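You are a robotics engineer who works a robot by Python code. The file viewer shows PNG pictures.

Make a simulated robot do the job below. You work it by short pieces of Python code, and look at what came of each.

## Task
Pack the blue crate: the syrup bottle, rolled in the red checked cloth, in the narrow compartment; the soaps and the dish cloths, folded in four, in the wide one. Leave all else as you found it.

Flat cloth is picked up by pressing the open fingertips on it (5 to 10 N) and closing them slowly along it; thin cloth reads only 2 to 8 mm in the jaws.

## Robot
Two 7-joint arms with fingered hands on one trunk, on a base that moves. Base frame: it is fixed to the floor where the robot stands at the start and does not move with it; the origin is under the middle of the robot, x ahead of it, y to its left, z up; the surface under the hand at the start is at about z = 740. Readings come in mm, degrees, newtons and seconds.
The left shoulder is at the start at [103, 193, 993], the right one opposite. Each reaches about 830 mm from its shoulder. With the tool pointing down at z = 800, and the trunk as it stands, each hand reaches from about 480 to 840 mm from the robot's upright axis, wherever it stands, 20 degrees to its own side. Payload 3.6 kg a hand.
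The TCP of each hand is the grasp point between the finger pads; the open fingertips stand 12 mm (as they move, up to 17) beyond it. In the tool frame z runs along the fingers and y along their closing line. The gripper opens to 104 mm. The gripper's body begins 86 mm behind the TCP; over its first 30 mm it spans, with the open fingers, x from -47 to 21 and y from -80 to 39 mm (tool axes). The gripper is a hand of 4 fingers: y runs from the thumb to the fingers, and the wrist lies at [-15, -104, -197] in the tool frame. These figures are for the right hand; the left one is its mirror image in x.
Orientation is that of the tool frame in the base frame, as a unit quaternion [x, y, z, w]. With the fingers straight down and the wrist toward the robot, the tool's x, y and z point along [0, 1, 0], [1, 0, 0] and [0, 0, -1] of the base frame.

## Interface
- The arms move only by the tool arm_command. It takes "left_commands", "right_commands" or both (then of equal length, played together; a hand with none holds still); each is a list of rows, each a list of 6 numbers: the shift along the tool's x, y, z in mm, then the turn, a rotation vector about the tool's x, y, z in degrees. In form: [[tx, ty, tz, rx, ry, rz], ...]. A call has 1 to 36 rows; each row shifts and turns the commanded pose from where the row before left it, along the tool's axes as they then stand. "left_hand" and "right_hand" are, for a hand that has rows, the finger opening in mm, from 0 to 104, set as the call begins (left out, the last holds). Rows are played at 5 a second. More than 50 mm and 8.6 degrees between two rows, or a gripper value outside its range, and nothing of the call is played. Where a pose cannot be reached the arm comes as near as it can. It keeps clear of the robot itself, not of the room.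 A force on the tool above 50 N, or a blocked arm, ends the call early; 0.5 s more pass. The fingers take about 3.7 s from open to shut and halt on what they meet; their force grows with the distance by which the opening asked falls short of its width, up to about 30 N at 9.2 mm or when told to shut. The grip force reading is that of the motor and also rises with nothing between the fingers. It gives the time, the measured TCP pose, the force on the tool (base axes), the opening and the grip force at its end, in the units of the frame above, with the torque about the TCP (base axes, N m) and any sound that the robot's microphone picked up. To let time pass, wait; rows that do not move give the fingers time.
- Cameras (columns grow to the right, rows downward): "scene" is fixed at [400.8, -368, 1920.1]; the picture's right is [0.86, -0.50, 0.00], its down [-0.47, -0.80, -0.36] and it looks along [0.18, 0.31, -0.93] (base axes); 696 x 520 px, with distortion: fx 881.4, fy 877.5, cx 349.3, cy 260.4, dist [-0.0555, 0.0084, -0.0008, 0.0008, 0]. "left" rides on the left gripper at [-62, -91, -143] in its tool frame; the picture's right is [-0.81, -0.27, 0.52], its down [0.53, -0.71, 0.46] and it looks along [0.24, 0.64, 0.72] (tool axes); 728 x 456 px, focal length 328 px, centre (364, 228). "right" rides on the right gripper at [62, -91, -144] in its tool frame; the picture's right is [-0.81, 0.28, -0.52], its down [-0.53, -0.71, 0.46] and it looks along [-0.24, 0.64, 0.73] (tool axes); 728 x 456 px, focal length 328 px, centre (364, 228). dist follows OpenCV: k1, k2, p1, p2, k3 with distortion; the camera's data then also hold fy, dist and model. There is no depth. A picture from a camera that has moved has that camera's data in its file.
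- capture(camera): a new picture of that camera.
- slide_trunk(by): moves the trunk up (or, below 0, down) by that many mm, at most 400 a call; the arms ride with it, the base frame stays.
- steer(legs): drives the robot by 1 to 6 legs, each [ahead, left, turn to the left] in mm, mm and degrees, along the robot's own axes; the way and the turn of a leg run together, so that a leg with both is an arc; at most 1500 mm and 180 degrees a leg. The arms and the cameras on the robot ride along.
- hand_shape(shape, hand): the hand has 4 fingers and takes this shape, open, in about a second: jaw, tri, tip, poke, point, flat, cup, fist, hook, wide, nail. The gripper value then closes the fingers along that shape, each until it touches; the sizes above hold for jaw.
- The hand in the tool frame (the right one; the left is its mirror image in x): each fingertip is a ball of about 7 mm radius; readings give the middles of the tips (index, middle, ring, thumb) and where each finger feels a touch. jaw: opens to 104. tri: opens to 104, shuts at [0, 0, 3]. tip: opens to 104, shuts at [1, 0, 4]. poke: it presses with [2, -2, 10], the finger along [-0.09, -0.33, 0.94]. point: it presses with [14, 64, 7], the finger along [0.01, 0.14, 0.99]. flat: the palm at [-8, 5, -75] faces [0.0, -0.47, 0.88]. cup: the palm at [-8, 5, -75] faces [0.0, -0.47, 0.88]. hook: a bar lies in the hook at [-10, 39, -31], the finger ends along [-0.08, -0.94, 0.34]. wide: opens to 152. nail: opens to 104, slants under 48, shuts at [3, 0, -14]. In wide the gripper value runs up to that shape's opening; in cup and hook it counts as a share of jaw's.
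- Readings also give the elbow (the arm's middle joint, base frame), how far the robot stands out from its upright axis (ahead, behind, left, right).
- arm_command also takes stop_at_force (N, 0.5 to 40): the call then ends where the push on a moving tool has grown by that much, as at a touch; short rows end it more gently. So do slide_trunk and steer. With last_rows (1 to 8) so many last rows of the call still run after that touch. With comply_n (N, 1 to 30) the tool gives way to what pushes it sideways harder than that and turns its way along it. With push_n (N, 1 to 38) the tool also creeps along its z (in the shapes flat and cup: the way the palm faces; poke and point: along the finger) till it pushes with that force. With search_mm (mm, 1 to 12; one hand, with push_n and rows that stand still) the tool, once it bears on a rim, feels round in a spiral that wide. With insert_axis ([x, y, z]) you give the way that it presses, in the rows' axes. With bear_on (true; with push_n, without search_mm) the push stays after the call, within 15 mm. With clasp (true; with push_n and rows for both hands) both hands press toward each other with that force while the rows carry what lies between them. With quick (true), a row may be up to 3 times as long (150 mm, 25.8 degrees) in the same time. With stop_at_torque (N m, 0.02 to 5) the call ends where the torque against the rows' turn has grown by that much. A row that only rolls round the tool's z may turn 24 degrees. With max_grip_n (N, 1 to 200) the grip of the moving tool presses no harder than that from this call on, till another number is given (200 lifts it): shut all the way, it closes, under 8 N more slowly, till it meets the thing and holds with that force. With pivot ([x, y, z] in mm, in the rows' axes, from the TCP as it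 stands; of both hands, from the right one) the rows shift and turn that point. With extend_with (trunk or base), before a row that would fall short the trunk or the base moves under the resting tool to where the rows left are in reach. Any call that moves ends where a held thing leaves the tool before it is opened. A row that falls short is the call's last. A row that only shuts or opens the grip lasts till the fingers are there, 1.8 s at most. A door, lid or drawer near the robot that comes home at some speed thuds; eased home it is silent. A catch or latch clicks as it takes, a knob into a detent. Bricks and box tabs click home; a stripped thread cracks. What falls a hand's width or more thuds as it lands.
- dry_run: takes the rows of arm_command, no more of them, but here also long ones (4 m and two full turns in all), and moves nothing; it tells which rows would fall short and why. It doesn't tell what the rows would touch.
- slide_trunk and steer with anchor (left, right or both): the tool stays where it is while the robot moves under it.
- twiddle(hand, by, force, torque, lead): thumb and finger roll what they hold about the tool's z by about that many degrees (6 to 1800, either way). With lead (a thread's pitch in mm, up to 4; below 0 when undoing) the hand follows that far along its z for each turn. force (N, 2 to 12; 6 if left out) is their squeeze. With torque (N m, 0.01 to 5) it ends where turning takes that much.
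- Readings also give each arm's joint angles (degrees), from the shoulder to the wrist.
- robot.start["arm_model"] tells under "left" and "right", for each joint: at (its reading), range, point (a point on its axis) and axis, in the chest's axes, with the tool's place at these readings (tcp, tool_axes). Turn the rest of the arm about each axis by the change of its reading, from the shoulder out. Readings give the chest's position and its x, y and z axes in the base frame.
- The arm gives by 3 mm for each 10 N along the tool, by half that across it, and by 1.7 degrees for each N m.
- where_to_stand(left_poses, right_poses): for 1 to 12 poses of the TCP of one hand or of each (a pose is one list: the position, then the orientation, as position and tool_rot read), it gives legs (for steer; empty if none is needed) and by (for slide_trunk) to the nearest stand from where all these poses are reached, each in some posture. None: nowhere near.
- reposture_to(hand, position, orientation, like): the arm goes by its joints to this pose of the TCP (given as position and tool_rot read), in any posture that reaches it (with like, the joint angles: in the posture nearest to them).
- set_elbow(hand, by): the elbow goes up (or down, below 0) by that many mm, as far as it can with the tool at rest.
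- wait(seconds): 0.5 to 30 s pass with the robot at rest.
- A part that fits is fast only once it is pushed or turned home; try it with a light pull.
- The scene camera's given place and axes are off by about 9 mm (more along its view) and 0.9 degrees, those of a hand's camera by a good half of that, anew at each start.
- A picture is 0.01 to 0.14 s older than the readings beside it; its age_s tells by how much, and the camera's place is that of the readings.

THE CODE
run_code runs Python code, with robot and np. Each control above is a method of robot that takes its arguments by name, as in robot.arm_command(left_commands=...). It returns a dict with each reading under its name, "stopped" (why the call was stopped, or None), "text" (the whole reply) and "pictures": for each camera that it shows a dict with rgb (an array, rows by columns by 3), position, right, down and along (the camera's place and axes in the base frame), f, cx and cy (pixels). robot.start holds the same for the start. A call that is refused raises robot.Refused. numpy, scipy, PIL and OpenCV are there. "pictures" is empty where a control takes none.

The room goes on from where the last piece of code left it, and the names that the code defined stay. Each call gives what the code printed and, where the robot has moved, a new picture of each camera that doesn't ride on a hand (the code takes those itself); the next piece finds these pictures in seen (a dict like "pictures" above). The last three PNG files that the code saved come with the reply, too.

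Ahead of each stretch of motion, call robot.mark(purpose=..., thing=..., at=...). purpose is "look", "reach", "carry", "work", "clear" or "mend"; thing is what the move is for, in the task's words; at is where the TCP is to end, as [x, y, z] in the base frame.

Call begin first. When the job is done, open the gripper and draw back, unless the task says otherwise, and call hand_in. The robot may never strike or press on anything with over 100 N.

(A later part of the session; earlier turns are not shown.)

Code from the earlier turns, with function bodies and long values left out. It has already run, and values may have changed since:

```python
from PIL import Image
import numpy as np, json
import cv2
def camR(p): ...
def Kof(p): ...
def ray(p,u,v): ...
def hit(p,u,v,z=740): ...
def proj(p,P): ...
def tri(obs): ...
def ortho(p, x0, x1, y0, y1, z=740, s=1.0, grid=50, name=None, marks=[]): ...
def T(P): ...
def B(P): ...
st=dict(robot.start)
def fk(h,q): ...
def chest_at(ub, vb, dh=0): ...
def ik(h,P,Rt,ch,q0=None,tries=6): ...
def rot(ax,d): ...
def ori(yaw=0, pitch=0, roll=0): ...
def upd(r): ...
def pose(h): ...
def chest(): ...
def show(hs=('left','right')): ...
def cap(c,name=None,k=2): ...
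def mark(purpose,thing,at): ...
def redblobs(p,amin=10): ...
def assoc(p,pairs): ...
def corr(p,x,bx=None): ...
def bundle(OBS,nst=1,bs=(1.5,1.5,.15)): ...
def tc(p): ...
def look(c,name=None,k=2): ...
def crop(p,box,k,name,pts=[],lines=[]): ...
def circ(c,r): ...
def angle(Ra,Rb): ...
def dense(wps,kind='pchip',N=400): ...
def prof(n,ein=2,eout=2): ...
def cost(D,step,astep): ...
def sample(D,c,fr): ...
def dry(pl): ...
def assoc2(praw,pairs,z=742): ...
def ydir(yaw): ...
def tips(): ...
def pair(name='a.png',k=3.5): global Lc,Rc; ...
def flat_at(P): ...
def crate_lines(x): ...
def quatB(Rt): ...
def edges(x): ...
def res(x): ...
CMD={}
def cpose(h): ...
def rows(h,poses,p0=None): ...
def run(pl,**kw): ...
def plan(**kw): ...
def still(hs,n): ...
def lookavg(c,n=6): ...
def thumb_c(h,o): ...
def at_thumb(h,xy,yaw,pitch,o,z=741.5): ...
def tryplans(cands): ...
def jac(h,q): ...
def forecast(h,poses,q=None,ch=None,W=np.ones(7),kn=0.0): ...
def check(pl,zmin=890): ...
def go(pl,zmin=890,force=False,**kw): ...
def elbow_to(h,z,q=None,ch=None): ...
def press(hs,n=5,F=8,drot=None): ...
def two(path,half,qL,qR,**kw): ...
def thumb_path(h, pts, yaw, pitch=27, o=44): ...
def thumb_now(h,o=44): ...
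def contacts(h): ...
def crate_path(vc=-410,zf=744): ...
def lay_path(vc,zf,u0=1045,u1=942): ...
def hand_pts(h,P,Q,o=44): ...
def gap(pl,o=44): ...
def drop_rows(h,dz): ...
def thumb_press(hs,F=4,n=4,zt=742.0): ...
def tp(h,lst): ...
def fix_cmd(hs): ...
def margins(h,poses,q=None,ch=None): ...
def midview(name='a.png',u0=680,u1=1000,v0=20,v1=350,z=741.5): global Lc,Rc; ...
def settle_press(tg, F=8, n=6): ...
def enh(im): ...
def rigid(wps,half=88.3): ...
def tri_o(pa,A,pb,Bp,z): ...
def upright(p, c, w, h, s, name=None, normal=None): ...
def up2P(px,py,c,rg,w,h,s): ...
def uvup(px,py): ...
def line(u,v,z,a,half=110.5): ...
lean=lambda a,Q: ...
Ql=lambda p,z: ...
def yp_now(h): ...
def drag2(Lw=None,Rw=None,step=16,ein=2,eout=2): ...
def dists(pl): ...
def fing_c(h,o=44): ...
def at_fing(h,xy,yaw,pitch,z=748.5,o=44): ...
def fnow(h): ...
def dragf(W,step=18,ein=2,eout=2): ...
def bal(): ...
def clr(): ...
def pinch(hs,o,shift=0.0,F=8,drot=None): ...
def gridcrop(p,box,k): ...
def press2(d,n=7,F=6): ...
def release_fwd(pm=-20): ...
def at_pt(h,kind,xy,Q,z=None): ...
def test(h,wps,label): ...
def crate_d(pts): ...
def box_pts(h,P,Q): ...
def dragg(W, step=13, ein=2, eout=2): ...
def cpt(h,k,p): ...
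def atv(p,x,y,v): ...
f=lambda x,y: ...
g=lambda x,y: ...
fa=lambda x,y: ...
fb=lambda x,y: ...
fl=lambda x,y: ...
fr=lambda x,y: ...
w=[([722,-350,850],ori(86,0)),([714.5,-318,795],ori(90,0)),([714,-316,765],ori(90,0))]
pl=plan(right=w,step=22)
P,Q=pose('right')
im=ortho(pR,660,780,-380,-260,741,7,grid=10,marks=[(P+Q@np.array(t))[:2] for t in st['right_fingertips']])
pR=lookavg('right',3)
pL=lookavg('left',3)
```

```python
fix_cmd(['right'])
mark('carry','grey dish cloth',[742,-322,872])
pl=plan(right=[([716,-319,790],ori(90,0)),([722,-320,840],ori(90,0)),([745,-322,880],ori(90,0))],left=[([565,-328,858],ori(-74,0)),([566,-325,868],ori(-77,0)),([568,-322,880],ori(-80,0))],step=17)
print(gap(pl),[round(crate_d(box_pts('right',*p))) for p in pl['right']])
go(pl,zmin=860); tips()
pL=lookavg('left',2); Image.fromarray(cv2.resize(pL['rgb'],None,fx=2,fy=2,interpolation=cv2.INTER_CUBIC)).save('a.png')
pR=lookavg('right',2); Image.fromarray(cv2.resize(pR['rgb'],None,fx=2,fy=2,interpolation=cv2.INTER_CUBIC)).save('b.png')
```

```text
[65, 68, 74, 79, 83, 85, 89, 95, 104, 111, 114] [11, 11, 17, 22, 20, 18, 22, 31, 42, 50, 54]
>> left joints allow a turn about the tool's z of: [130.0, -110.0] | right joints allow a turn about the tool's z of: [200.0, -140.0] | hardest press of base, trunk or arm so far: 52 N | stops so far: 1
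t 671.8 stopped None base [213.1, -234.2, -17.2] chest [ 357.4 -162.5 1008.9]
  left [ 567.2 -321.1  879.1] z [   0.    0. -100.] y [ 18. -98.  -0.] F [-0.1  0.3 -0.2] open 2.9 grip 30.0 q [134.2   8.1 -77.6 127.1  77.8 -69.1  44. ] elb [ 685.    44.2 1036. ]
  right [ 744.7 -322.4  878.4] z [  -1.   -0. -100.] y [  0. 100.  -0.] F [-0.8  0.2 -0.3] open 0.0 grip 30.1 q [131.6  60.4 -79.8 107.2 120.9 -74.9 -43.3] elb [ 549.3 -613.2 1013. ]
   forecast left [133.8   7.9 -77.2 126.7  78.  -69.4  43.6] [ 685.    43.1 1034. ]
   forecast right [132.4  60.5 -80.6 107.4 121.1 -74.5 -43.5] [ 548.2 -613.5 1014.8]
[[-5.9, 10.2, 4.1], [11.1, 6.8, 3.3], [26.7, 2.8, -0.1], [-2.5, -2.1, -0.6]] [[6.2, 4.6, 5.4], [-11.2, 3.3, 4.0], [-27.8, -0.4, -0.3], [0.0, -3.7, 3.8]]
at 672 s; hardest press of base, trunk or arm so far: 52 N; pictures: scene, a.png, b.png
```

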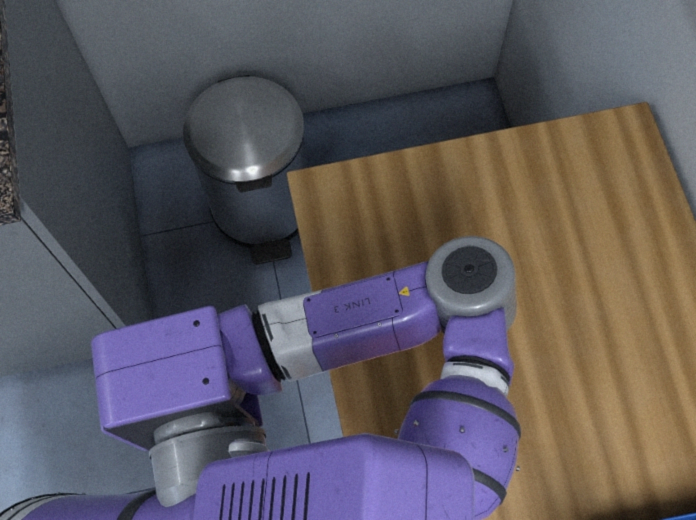

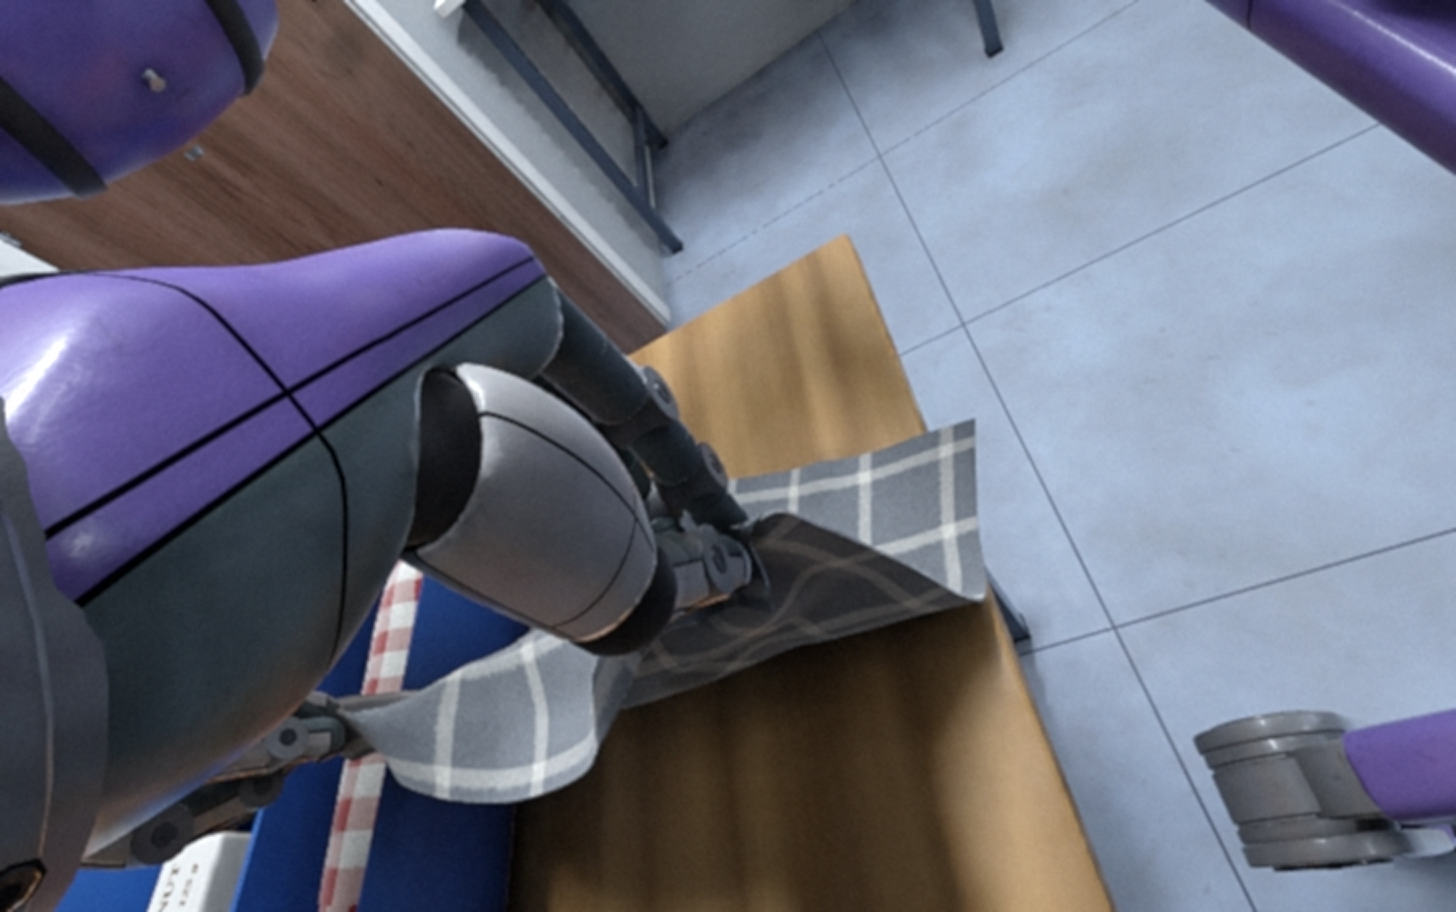

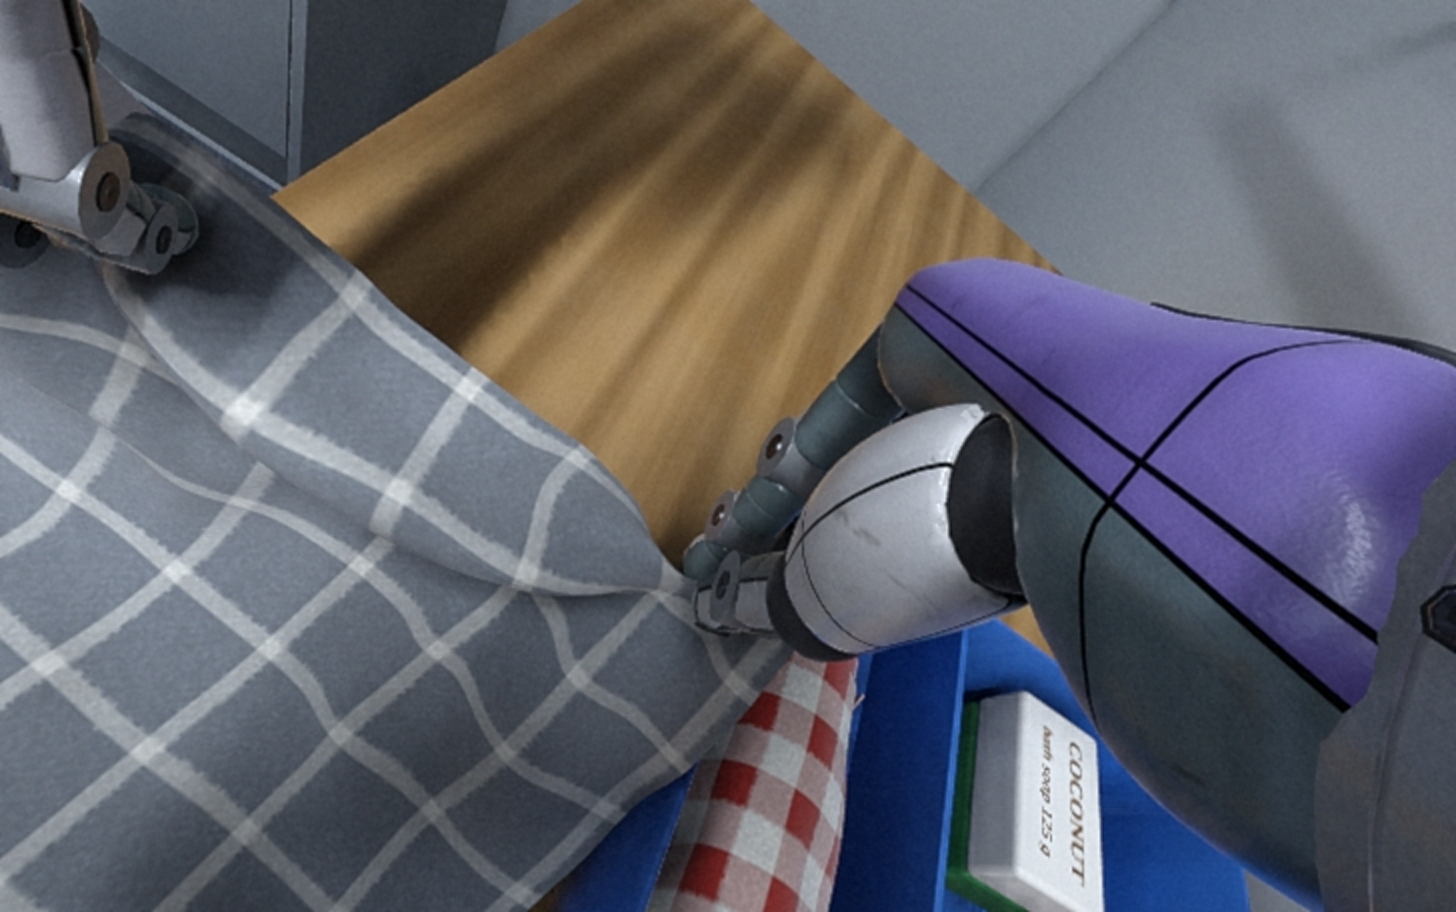

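```python
mark('carry','grey dish cloth',[745,-131,878])
r=upd(robot.steer(legs=[[0,191,0]])); CMD.clear(); show(); tips()
wl=[([600,-120,925],ori(-83,0)),([665,-105,972],ori(-86,0)),([700,-80,975],ori(-88,0))]
wr=[([785,-120,925],ori(90,0)),([858,-105,972],ori(90,0)),([898,-80,975],ori(90,0))]
pl=plan(left=wl,right=wr,step=22); print(len(pl['left']),check(pl,860),gap(pl))
pR=lookavg('right',2); Image.fromarray(cv2.resize(pR['rgb'],None,fx=2,fy=2,interpolation=cv2.INTER_CUBIC)).save('b.png')
```

```text
t 674.3 stopped None base [269.0, -46.4, -17.3] chest [ 358.7   28.6 1008.9]
  left [ 568.3 -130.2  878.9] z [   0.    0. -100.] y [ 17. -98.  -0.] F [-0.3  0.  -0.1] open 2.9 grip 30.1 q [134.1   8.1 -77.6 127.1  77.8 -69.1  44. ] elb [ 686.3  234.9 1036. ]
  right [ 745.7 -131.7  878.3] z [  -1.    0. -100.] y [  0. 100.   0.] F [-0.9  0.1 -0.2] open 0.0 grip 30.3 q [131.6  60.4 -79.8 107.2 120.9 -74.9 -43.3] elb [ 549.3 -421.8 1013. ]
[[-5.9, 10.2, 4.1], [11.1, 6.8, 3.3], [26.7, 2.8, -0.1], [-2.5, -2.1, -0.6]] [[6.2, 4.6, 5.4], [-11.2, 3.3, 4.0], [-27.8, -0.4, -0.3], [0.0, -3.7, 3.8]]
12 {'left': (array([135.3,  16.8, -65.4, 101.1, 102.3, -77.4,   1. ]), array([ 678.6,  283.9, 1047.1]), array([ 711.4,   24.9, 1172.3])), 'right': (array([141.7,  25.3, -79.1,  50.1, 121.9, -92.3, -57.8]), array([ 657. , -273.7, 1071.1]), array([ 913.1, -184.5, 1172.3]))} [117, 117, 119, 120, 122, 123, 125, 126, 128, 129, 131, 131]
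at 674 s; hardest press of base, trunk or arm so far: 52 N; pictures: scene, b.png
```

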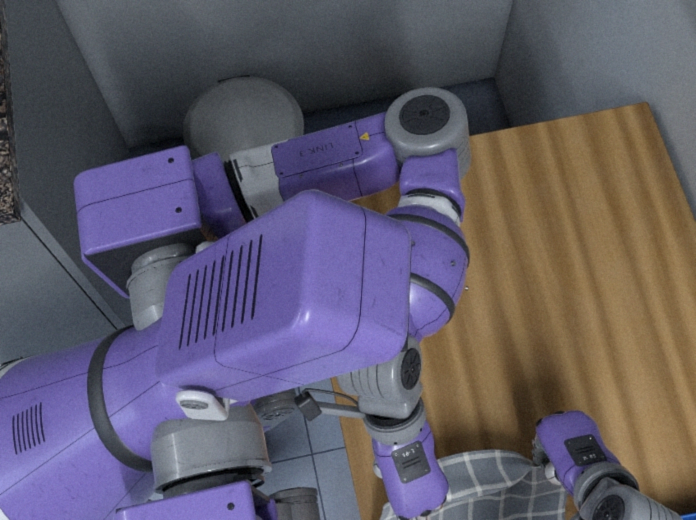

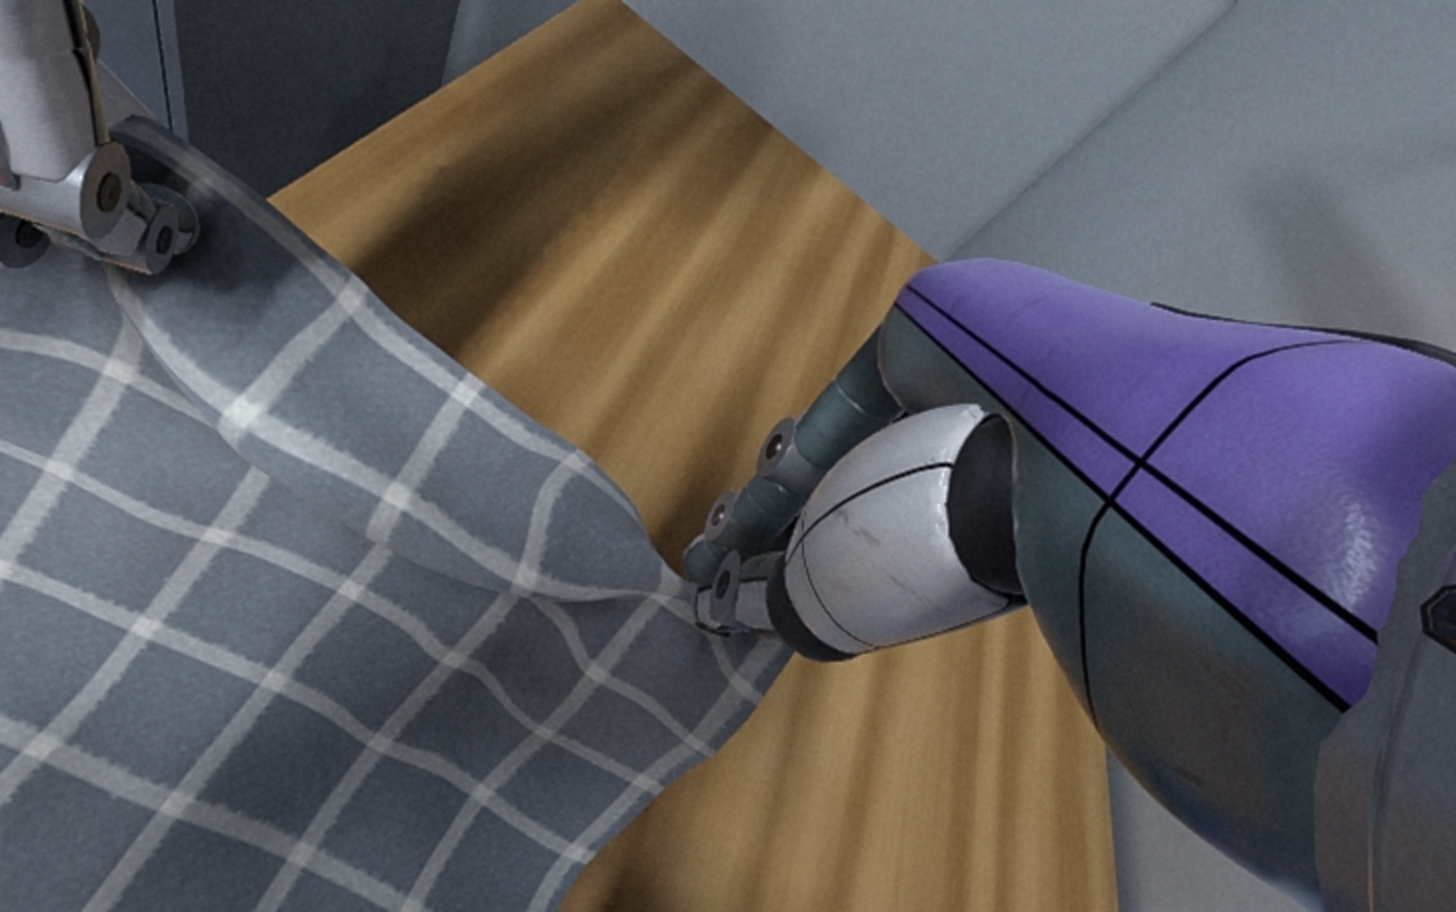

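```python
mark('carry','grey dish cloth',[898,95,790])
path=[(-128,930,18),(-125,985,75),(-108,980,128),(-25,885,132),(55,812,132),(95,790,132)]
wl=[];wr=[]
for i,(v,z,du) in enumerate(path):
    f=[0,0,0.1,0.5,0.9,1][i]; sp=[184,194,198,198,198,198][i]
    wl.append(([568+du,v,z],ori([-82,-85,-87,-87,-87,-87][i],-13*f))); wr.append(([568+du+sp,v,z],ori(90,15*f)))
pl=plan(left=wl,right=wr,step=22); print(len(pl['left']),min(gap(pl)))
go(pl,zmin=860); tips()
pS=lookavg('scene',2); ortho(pS,600,1000,-200,200,742,2,name='a.png');
```

```text
25 117
>> left joints allow a turn about the tool's z of: [170.0, -160.0] | right joints allow a turn about the tool's z of: [40.0, -20.0] | hardest press of base, trunk or arm so far: 52 N | stops so far: 1
t 679.9 stopped None base [269.1, -46.1, -17.3] chest [ 358.6   29.3 1008.9]
  left [699.6  95.9 790.4] z [ -2.  22. -97.] y [  5. -97. -23.] F [ 1.  -0.5  0.6] open 2.1 grip 30.6 q [117.   45.2 -75.1 121.7  91.9 -76.6 -11.5] elb [613.5 421.8 958. ]
  right [897.4  95.7 789.3] z [  0.  26. -97.] y [-0. 97. 26.] F [-1.9  0.6 -0.1] open 0.0 grip 30.1 q [117.8  15.9 -78.1  58.6 119.9 -60.7 -60.2] elb [ 677.  -223.8  947. ]
   forecast left [117.7  45.4 -76.  121.9  91.9 -75.8 -11.4] [613.9 421.6 960.4]
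   forecast right [118.2  15.9 -78.9  58.5 120.7 -60.4 -60.2] [ 676.9 -224.3  949.2]
[[-8.1, 10.1, 4.5], [13.3, 5.6, 3.2], [26.7, 2.8, -0.1], [-2.5, -2.1, -0.6]] [[6.2, 4.6, 5.4], [-11.2, 3.3, 4.0], [-27.8, -0.4, -0.3], [-1.1, -4.7, 3.0]]
at 680 s; hardest press of base, trunk or arm so far: 52 N; pictures: scene, a.png
```

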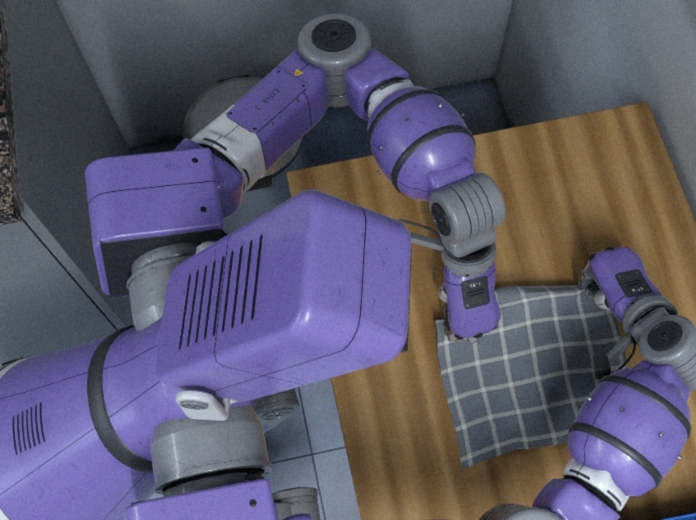

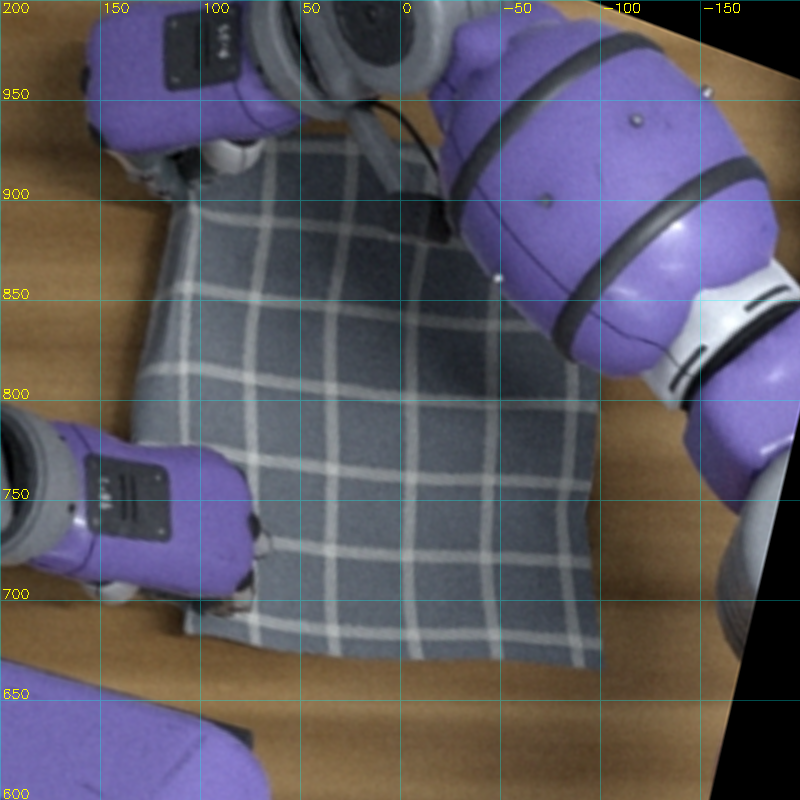

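```python
pL=lookavg('left',2); Image.fromarray(cv2.resize(pL['rgb'],None,fx=2,fy=2,interpolation=cv2.INTER_CUBIC)).save('a.png')
pR=lookavg('right',2); Image.fromarray(cv2.resize(pR['rgb'],None,fx=2,fy=2,interpolation=cv2.INTER_CUBIC)).save('b.png')
```

```text
at 680 s; hardest press of base, trunk or arm so far: 52 N; pictures: a.png, b.png
```

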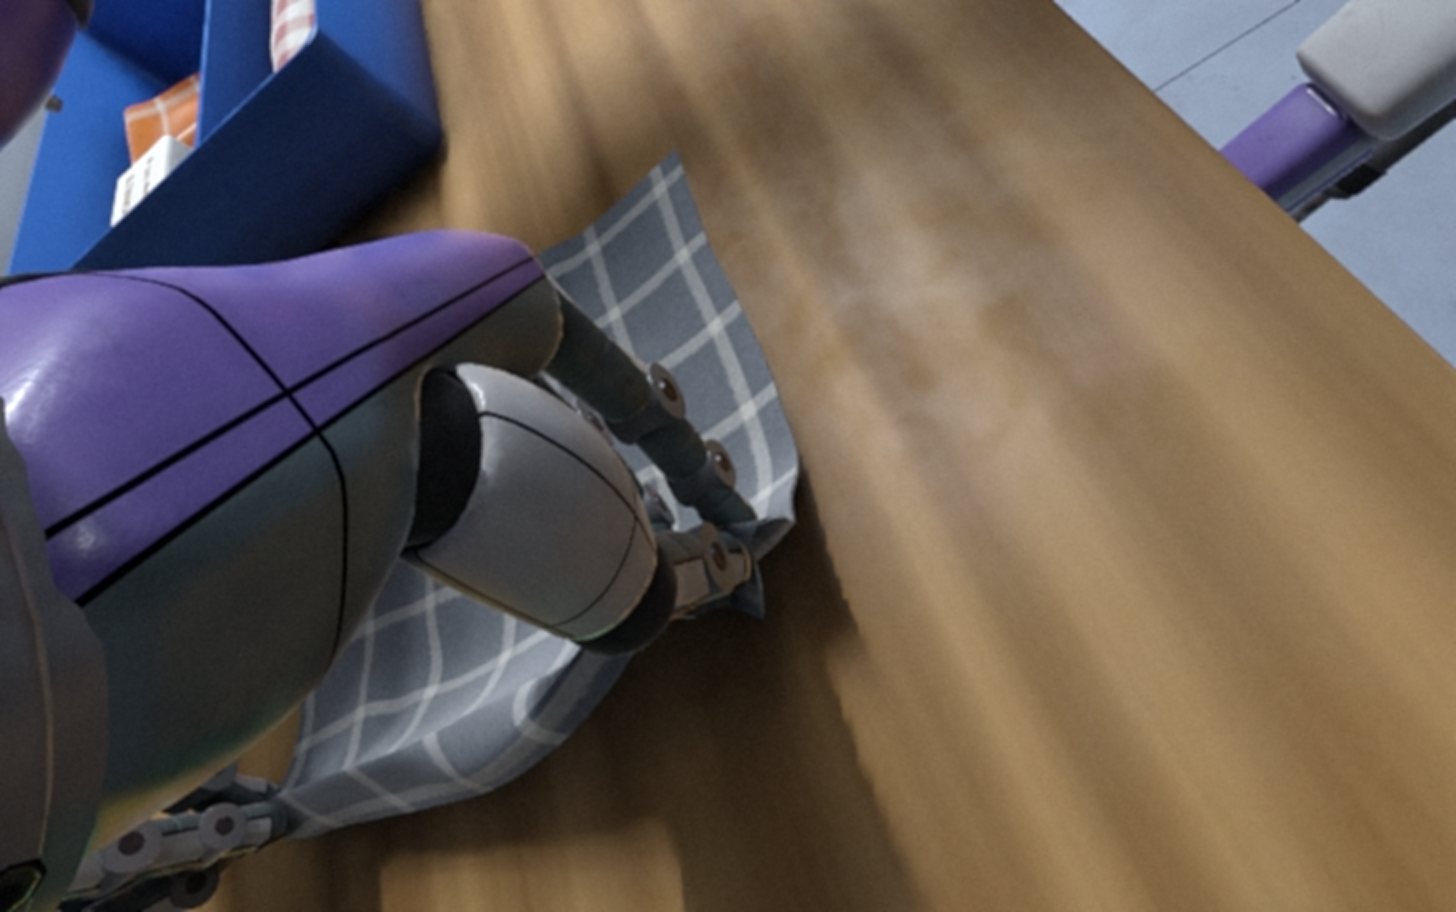

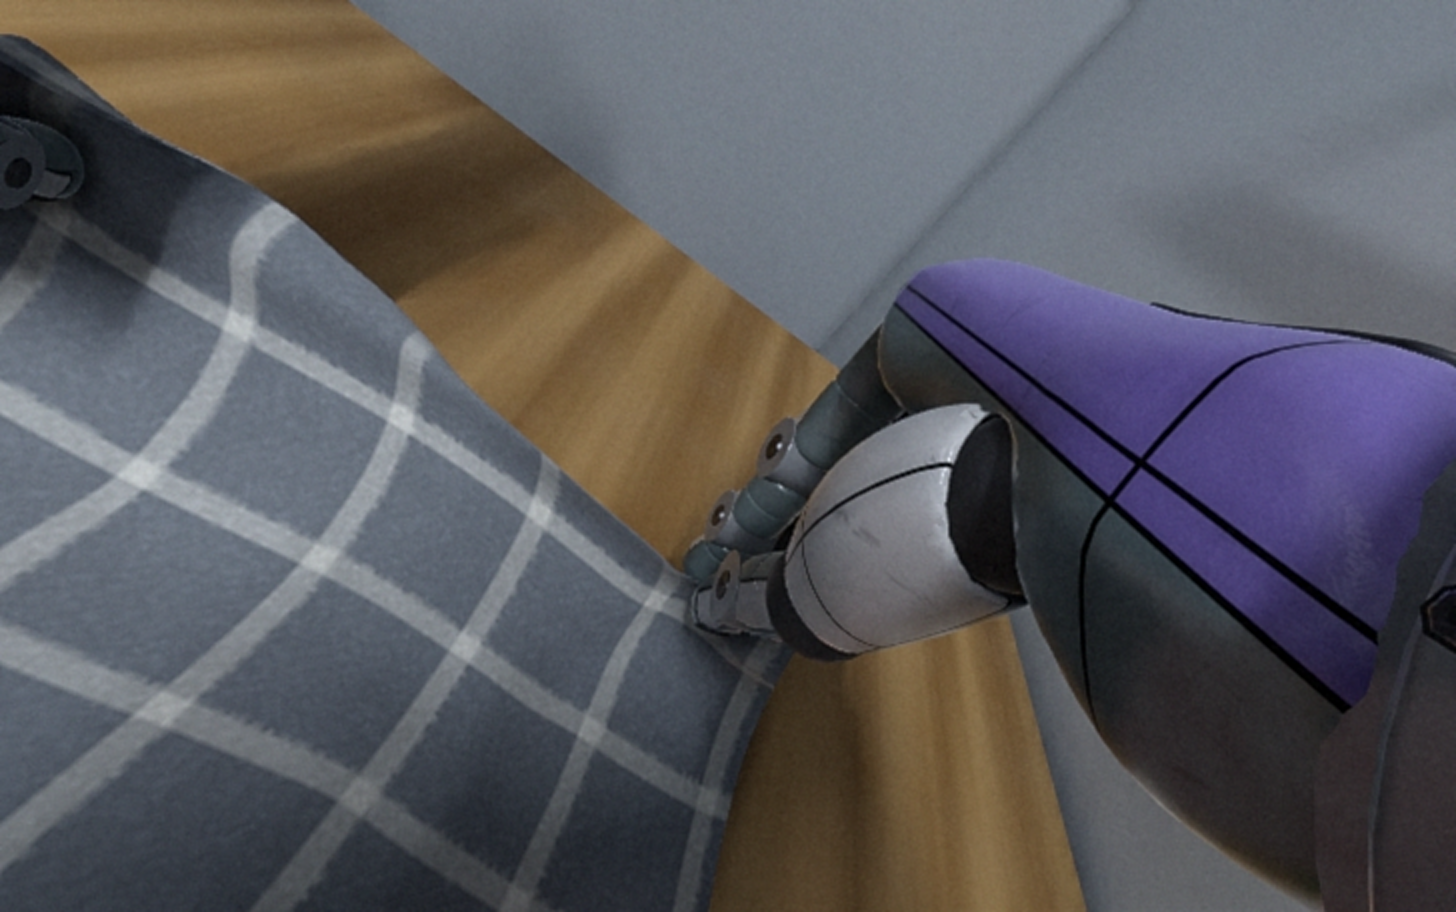

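```python
mark('carry','grey dish cloth',[896,121,759])
pl=plan(left=[([701,128,779],ori(-87,-15)),([702,127,768],ori(-87,-15)),([702,121,759],ori(-87,-15))],right=[([896,128,779],ori(90,17)),([896,127,768],ori(90,17)),([896,121,759],ori(90,17))],n=8)
go(pl,zmin=860); tips()
pS=lookavg('scene',2); ortho(pS,600,1000,-200,200,742,2,name='a.png');
pL=lookavg('left',2); Image.fromarray(cv2.resize(pL['rgb'],None,fx=2,fy=2,interpolation=cv2.INTER_CUBIC)).save('b.png')
```

```text
>> left joints allow a turn about the tool's z of: [180.0, -160.0] | right joints allow a turn about the tool's z of: [30.0, -20.0] | hardest press of base, trunk or arm so far: 52 N | stops so far: 1
t 682.3 stopped None base [269.1, -46.2, -17.3] chest [ 358.7   29.3 1009. ]
  left [701.8 122.2 758.5] z [ -2.  26. -97.] y [  5. -97. -26.] F [ 0.2 -0.3  0.7] open 0.9 grip 29.8 q [114.6  49.  -78.2 121.8  89.4 -74.7 -15.5] elb [598.4 437.  950. ]
  right [896.  120.9 757.7] z [ -0.  29. -96.] y [-0. 96. 29.] F [-1.3  0.3  0.3] open 0.0 grip 29.5 q [114.4  12.4 -78.8  55.1 121.  -57.3 -63.9] elb [ 676.3 -204.2  929. ]
   forecast left [113.9  48.6 -77.2 121.9  88.8 -75.3 -15.2] [599.4 435.5 946.8]
   forecast right [114.1  12.4 -77.9  55.3 119.9 -57.5 -63.2] [ 675.8 -204.9  927.6]
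[[-6.7, 11.0, 5.2], [12.3, 6.0, 2.9], [26.7, 2.8, -0.1], [-2.2, 0.3, 0.6]] [[6.2, 4.6, 5.4], [-11.2, 3.3, 4.0], [-27.8, -0.4, -0.3], [-0.9, -3.7, 3.3]]
at 683 s; hardest press of base, trunk or arm so far: 52 N; pictures: scene, a.png, b.png
```

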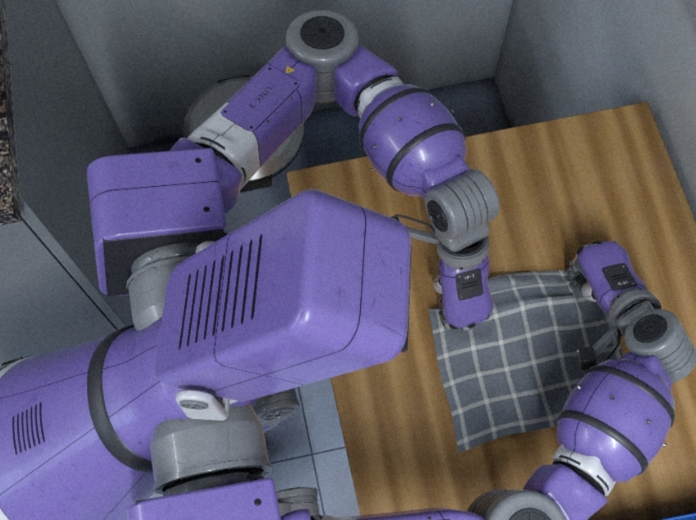

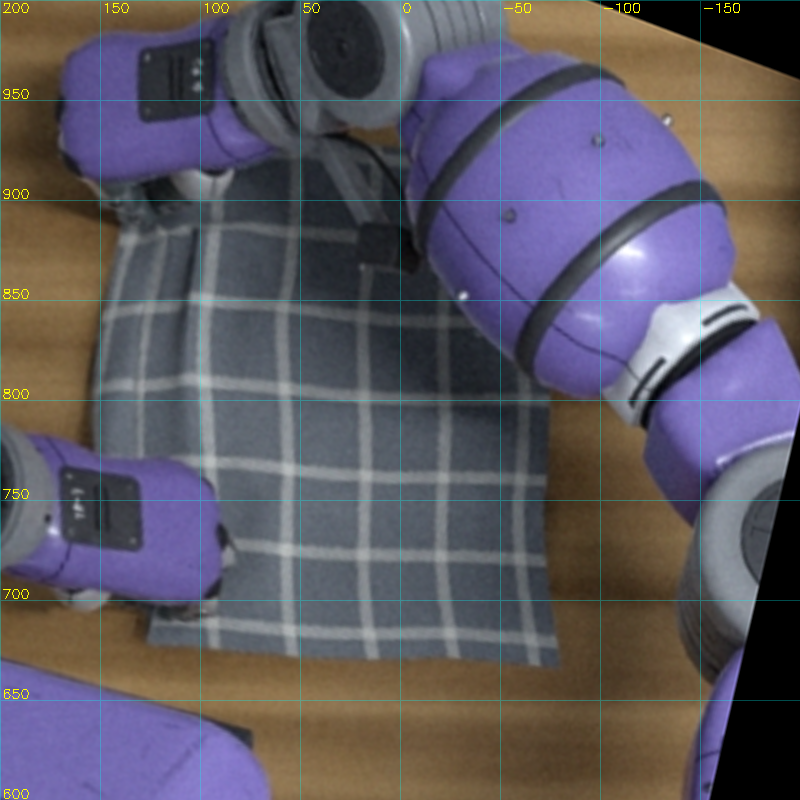

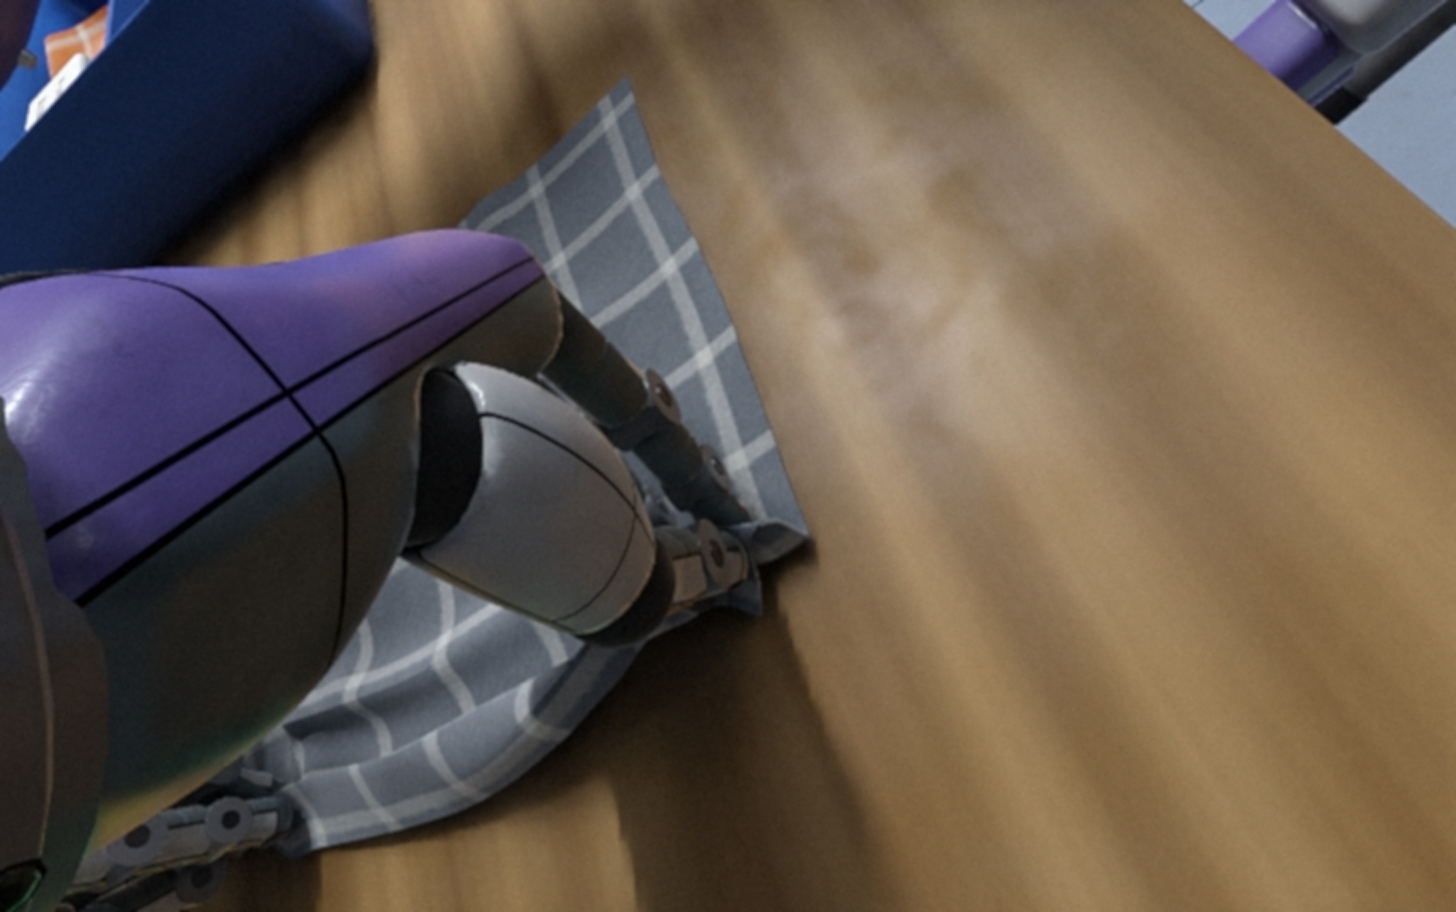

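```python
mark('reach','grey dish cloth',[896,54,768])
pl=plan(left=[([702,123,764],ori(-87,-15)),([702,122,778],ori(-87,-13)),([703,100,795],ori(-88,-7)),([704,62,787],ori(-89,-1)),([704,54,769],ori(-90,0))],
        right=[([896,122,764],ori(90,17)),([896,121,778],ori(90,15)),([896,100,795],ori(90,8)),([895,62,787],ori(90,1)),([895,54,769],ori(90,0))],n=15,ein=6)
go(pl,zmin=860,lh=29,rh=29); tips()
midview('a.png',650,960,-100,210)
pS=lookavg('scene',2); ortho(pS,600,1000,-200,220,742,2,name='b.png');
```

```text
>> left joints allow a turn about the tool's z of: [170.0, -160.0] | right joints allow a turn about the tool's z of: [170.0, -20.0] | hardest press of base, trunk or arm so far: 52 N | stops so far: 1
t 686.8 stopped None base [269.1, -46.2, -17.3] chest [ 358.7   29.3 1008.7]
  left [703.6  54.4 769.3] z [  -0.   -0. -100.] y [  -0. -100.    0.] F [-0.2 -0.1  0.1] open 31.7 grip 0.0 q [110.1  45.5 -74.5 120.3  91.9 -63.1 -19.2] elb [606.9 422.9 930. ]
  right [895.2  54.2 768.7] z [  -0.    0. -100.] y [ -0. 100.   0.] F [-0.8  0.2 -0.2] open 31.5 grip 0.1 q [123.3  16.2 -86.9  59.4 114.4 -65.3 -54.1] elb [ 679.2 -224.2  972. ]
   forecast left [110.1  45.5 -74.7 120.2  91.8 -62.9 -19.3] [606.8 422.8 930. ]
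   forecast right [123.5  16.3 -87.2  59.7 114.5 -65.  -53.9] [ 679.4 -225.2  973.3]
[[-6.0, 22.9, 3.7], [10.5, 23.2, 3.2], [27.4, 22.2, 0.8], [-0.3, -22.8, 3.4]] [[5.9, 22.2, 4.5], [-11.6, 22.2, 3.8], [-27.4, 22.4, 0.5], [0.2, -22.7, 2.9]]
left mid [704.6  54.3 765.9]
right mid [896.5  53.9 765.2]
at 687 s; hardest press of base, trunk or arm so far: 52 N; pictures: scene, a.png, b.png
```

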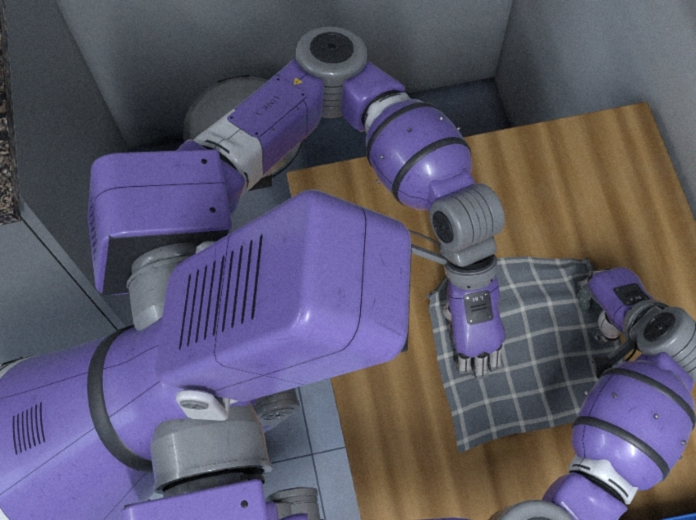

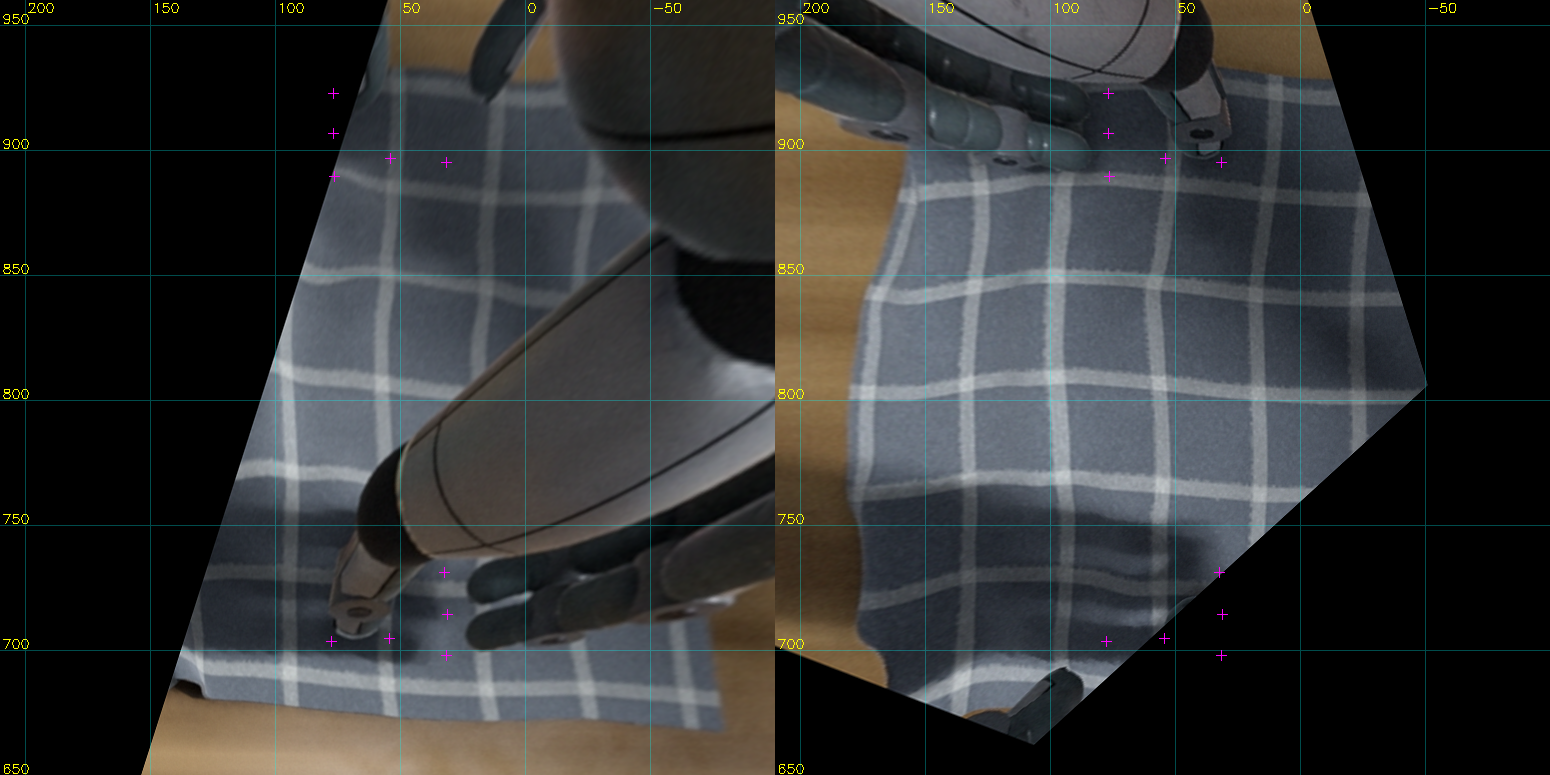

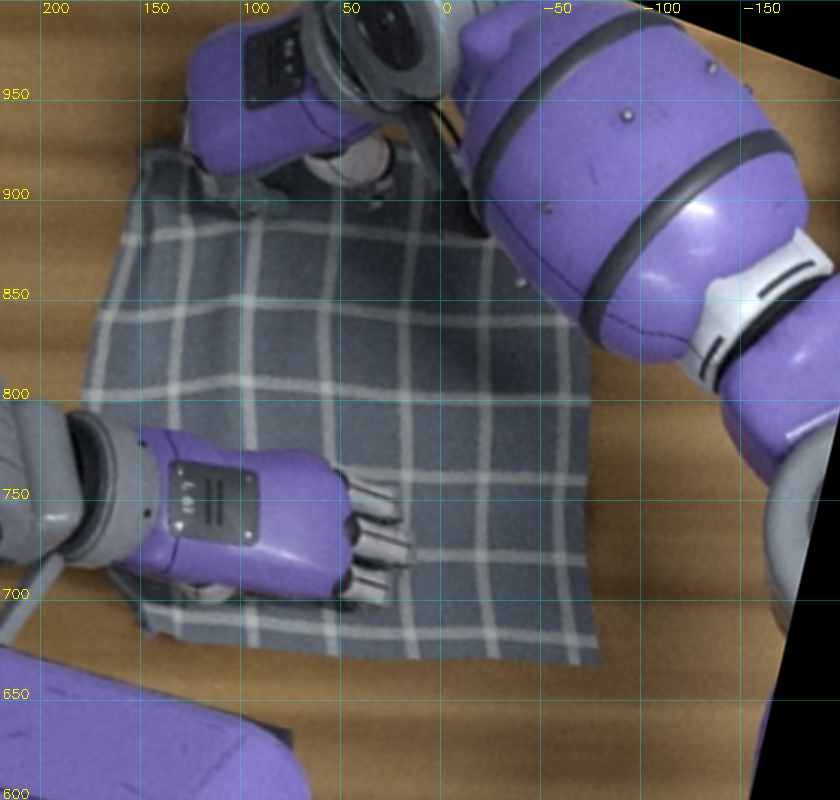

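```python
pR=lookavg('right',4); Image.fromarray(cv2.resize(pR['rgb'],None,fx=2,fy=2,interpolation=cv2.INTER_CUBIC)).save('a.png')
pS=lookavg('scene',6); im=np.hstack([crop(pS,(415,260,475,320),10,None),crop(pS,(555,240,615,300),10,None)]); Image.fromarray(np.clip((im.astype(float)-30)*1.7,0,255).astype(np.uint8)).save('b.png')
```

```text
at 687 s; hardest press of base, trunk or arm so far: 52 N; pictures: a.png, b.png
```

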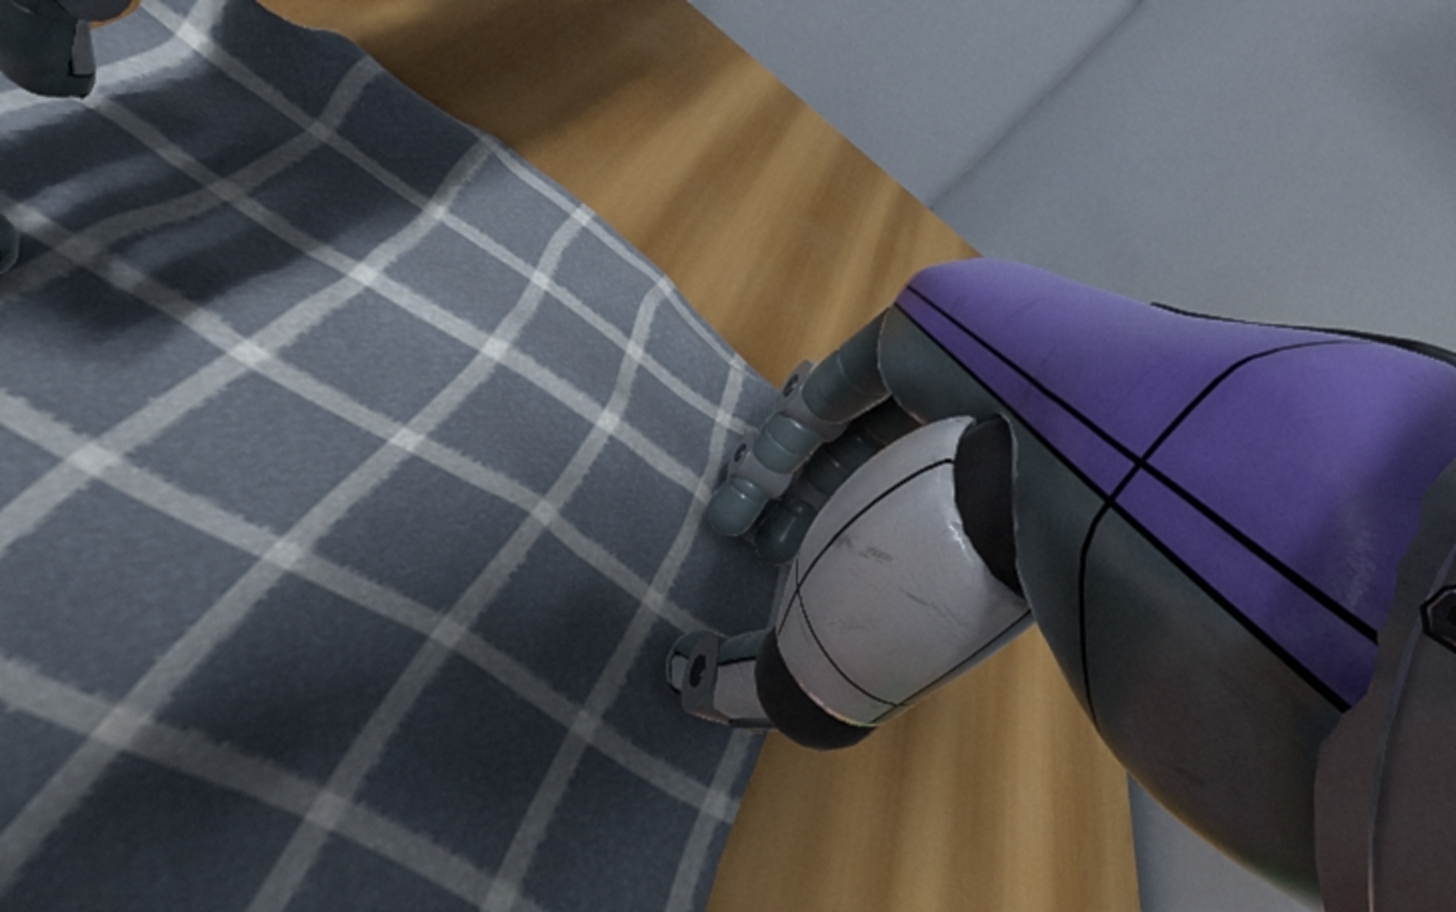

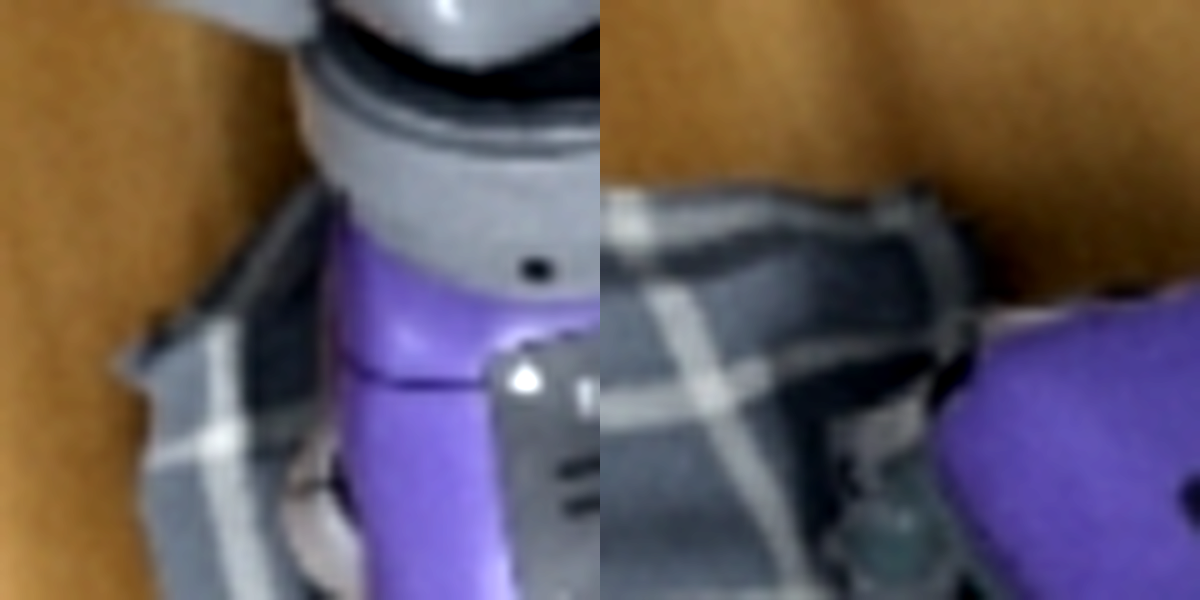

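```python
mark('work','grey dish cloth',[895,50,752])
press2({'left':[0,3,8,0],'right':[0,-4,8,0]},n=7,F=6)
midview('a.png',650,960,-100,210)
```

```text
t 688.7 stopped None base [269.1, -46.2, -17.3] chest [ 358.1   29.2 1008.8]
  left [703.4  51.  751.6] z [   0.   -1. -100.] y [  -0. -100.    1.] F [-0.2 -0.6  6.2] open 24.5 grip 2.2 q [107.8  45.1 -75.4 119.6  89.6 -61.4 -20. ] elb [605.2 421.4 920. ]
  right [894.6  50.9 751.8] z [  -0.    1. -100.] y [ -0. 100.   1.] F [-0.6  0.6  4.5] open 22.8 grip 2.1 q [121.3  16.6 -86.6  59.4 113.5 -64.2 -55.3] elb [ 677.9 -226.7  962. ]
[[-5.7, 17.3, 3.0], [11.0, 18.9, 3.3], [28.3, 15.9, 0.2], [0.5, -15.3, 1.6]] [[5.8, 18.0, 4.2], [-10.8, 18.6, 3.1], [-28.6, 16.5, -0.9], [0.4, -15.2, 2.5]]
left centre of push along y: 20.9 Fz -6.2 None 24.5
right centre of push along y: 2.9 Fz -4.5 None 22.8
left mid [705.   49.6 749.2]
right mid [895.7  52.5 748.7]
at 689 s; hardest press of base, trunk or arm so far: 52 N; pictures: scene, a.png
```

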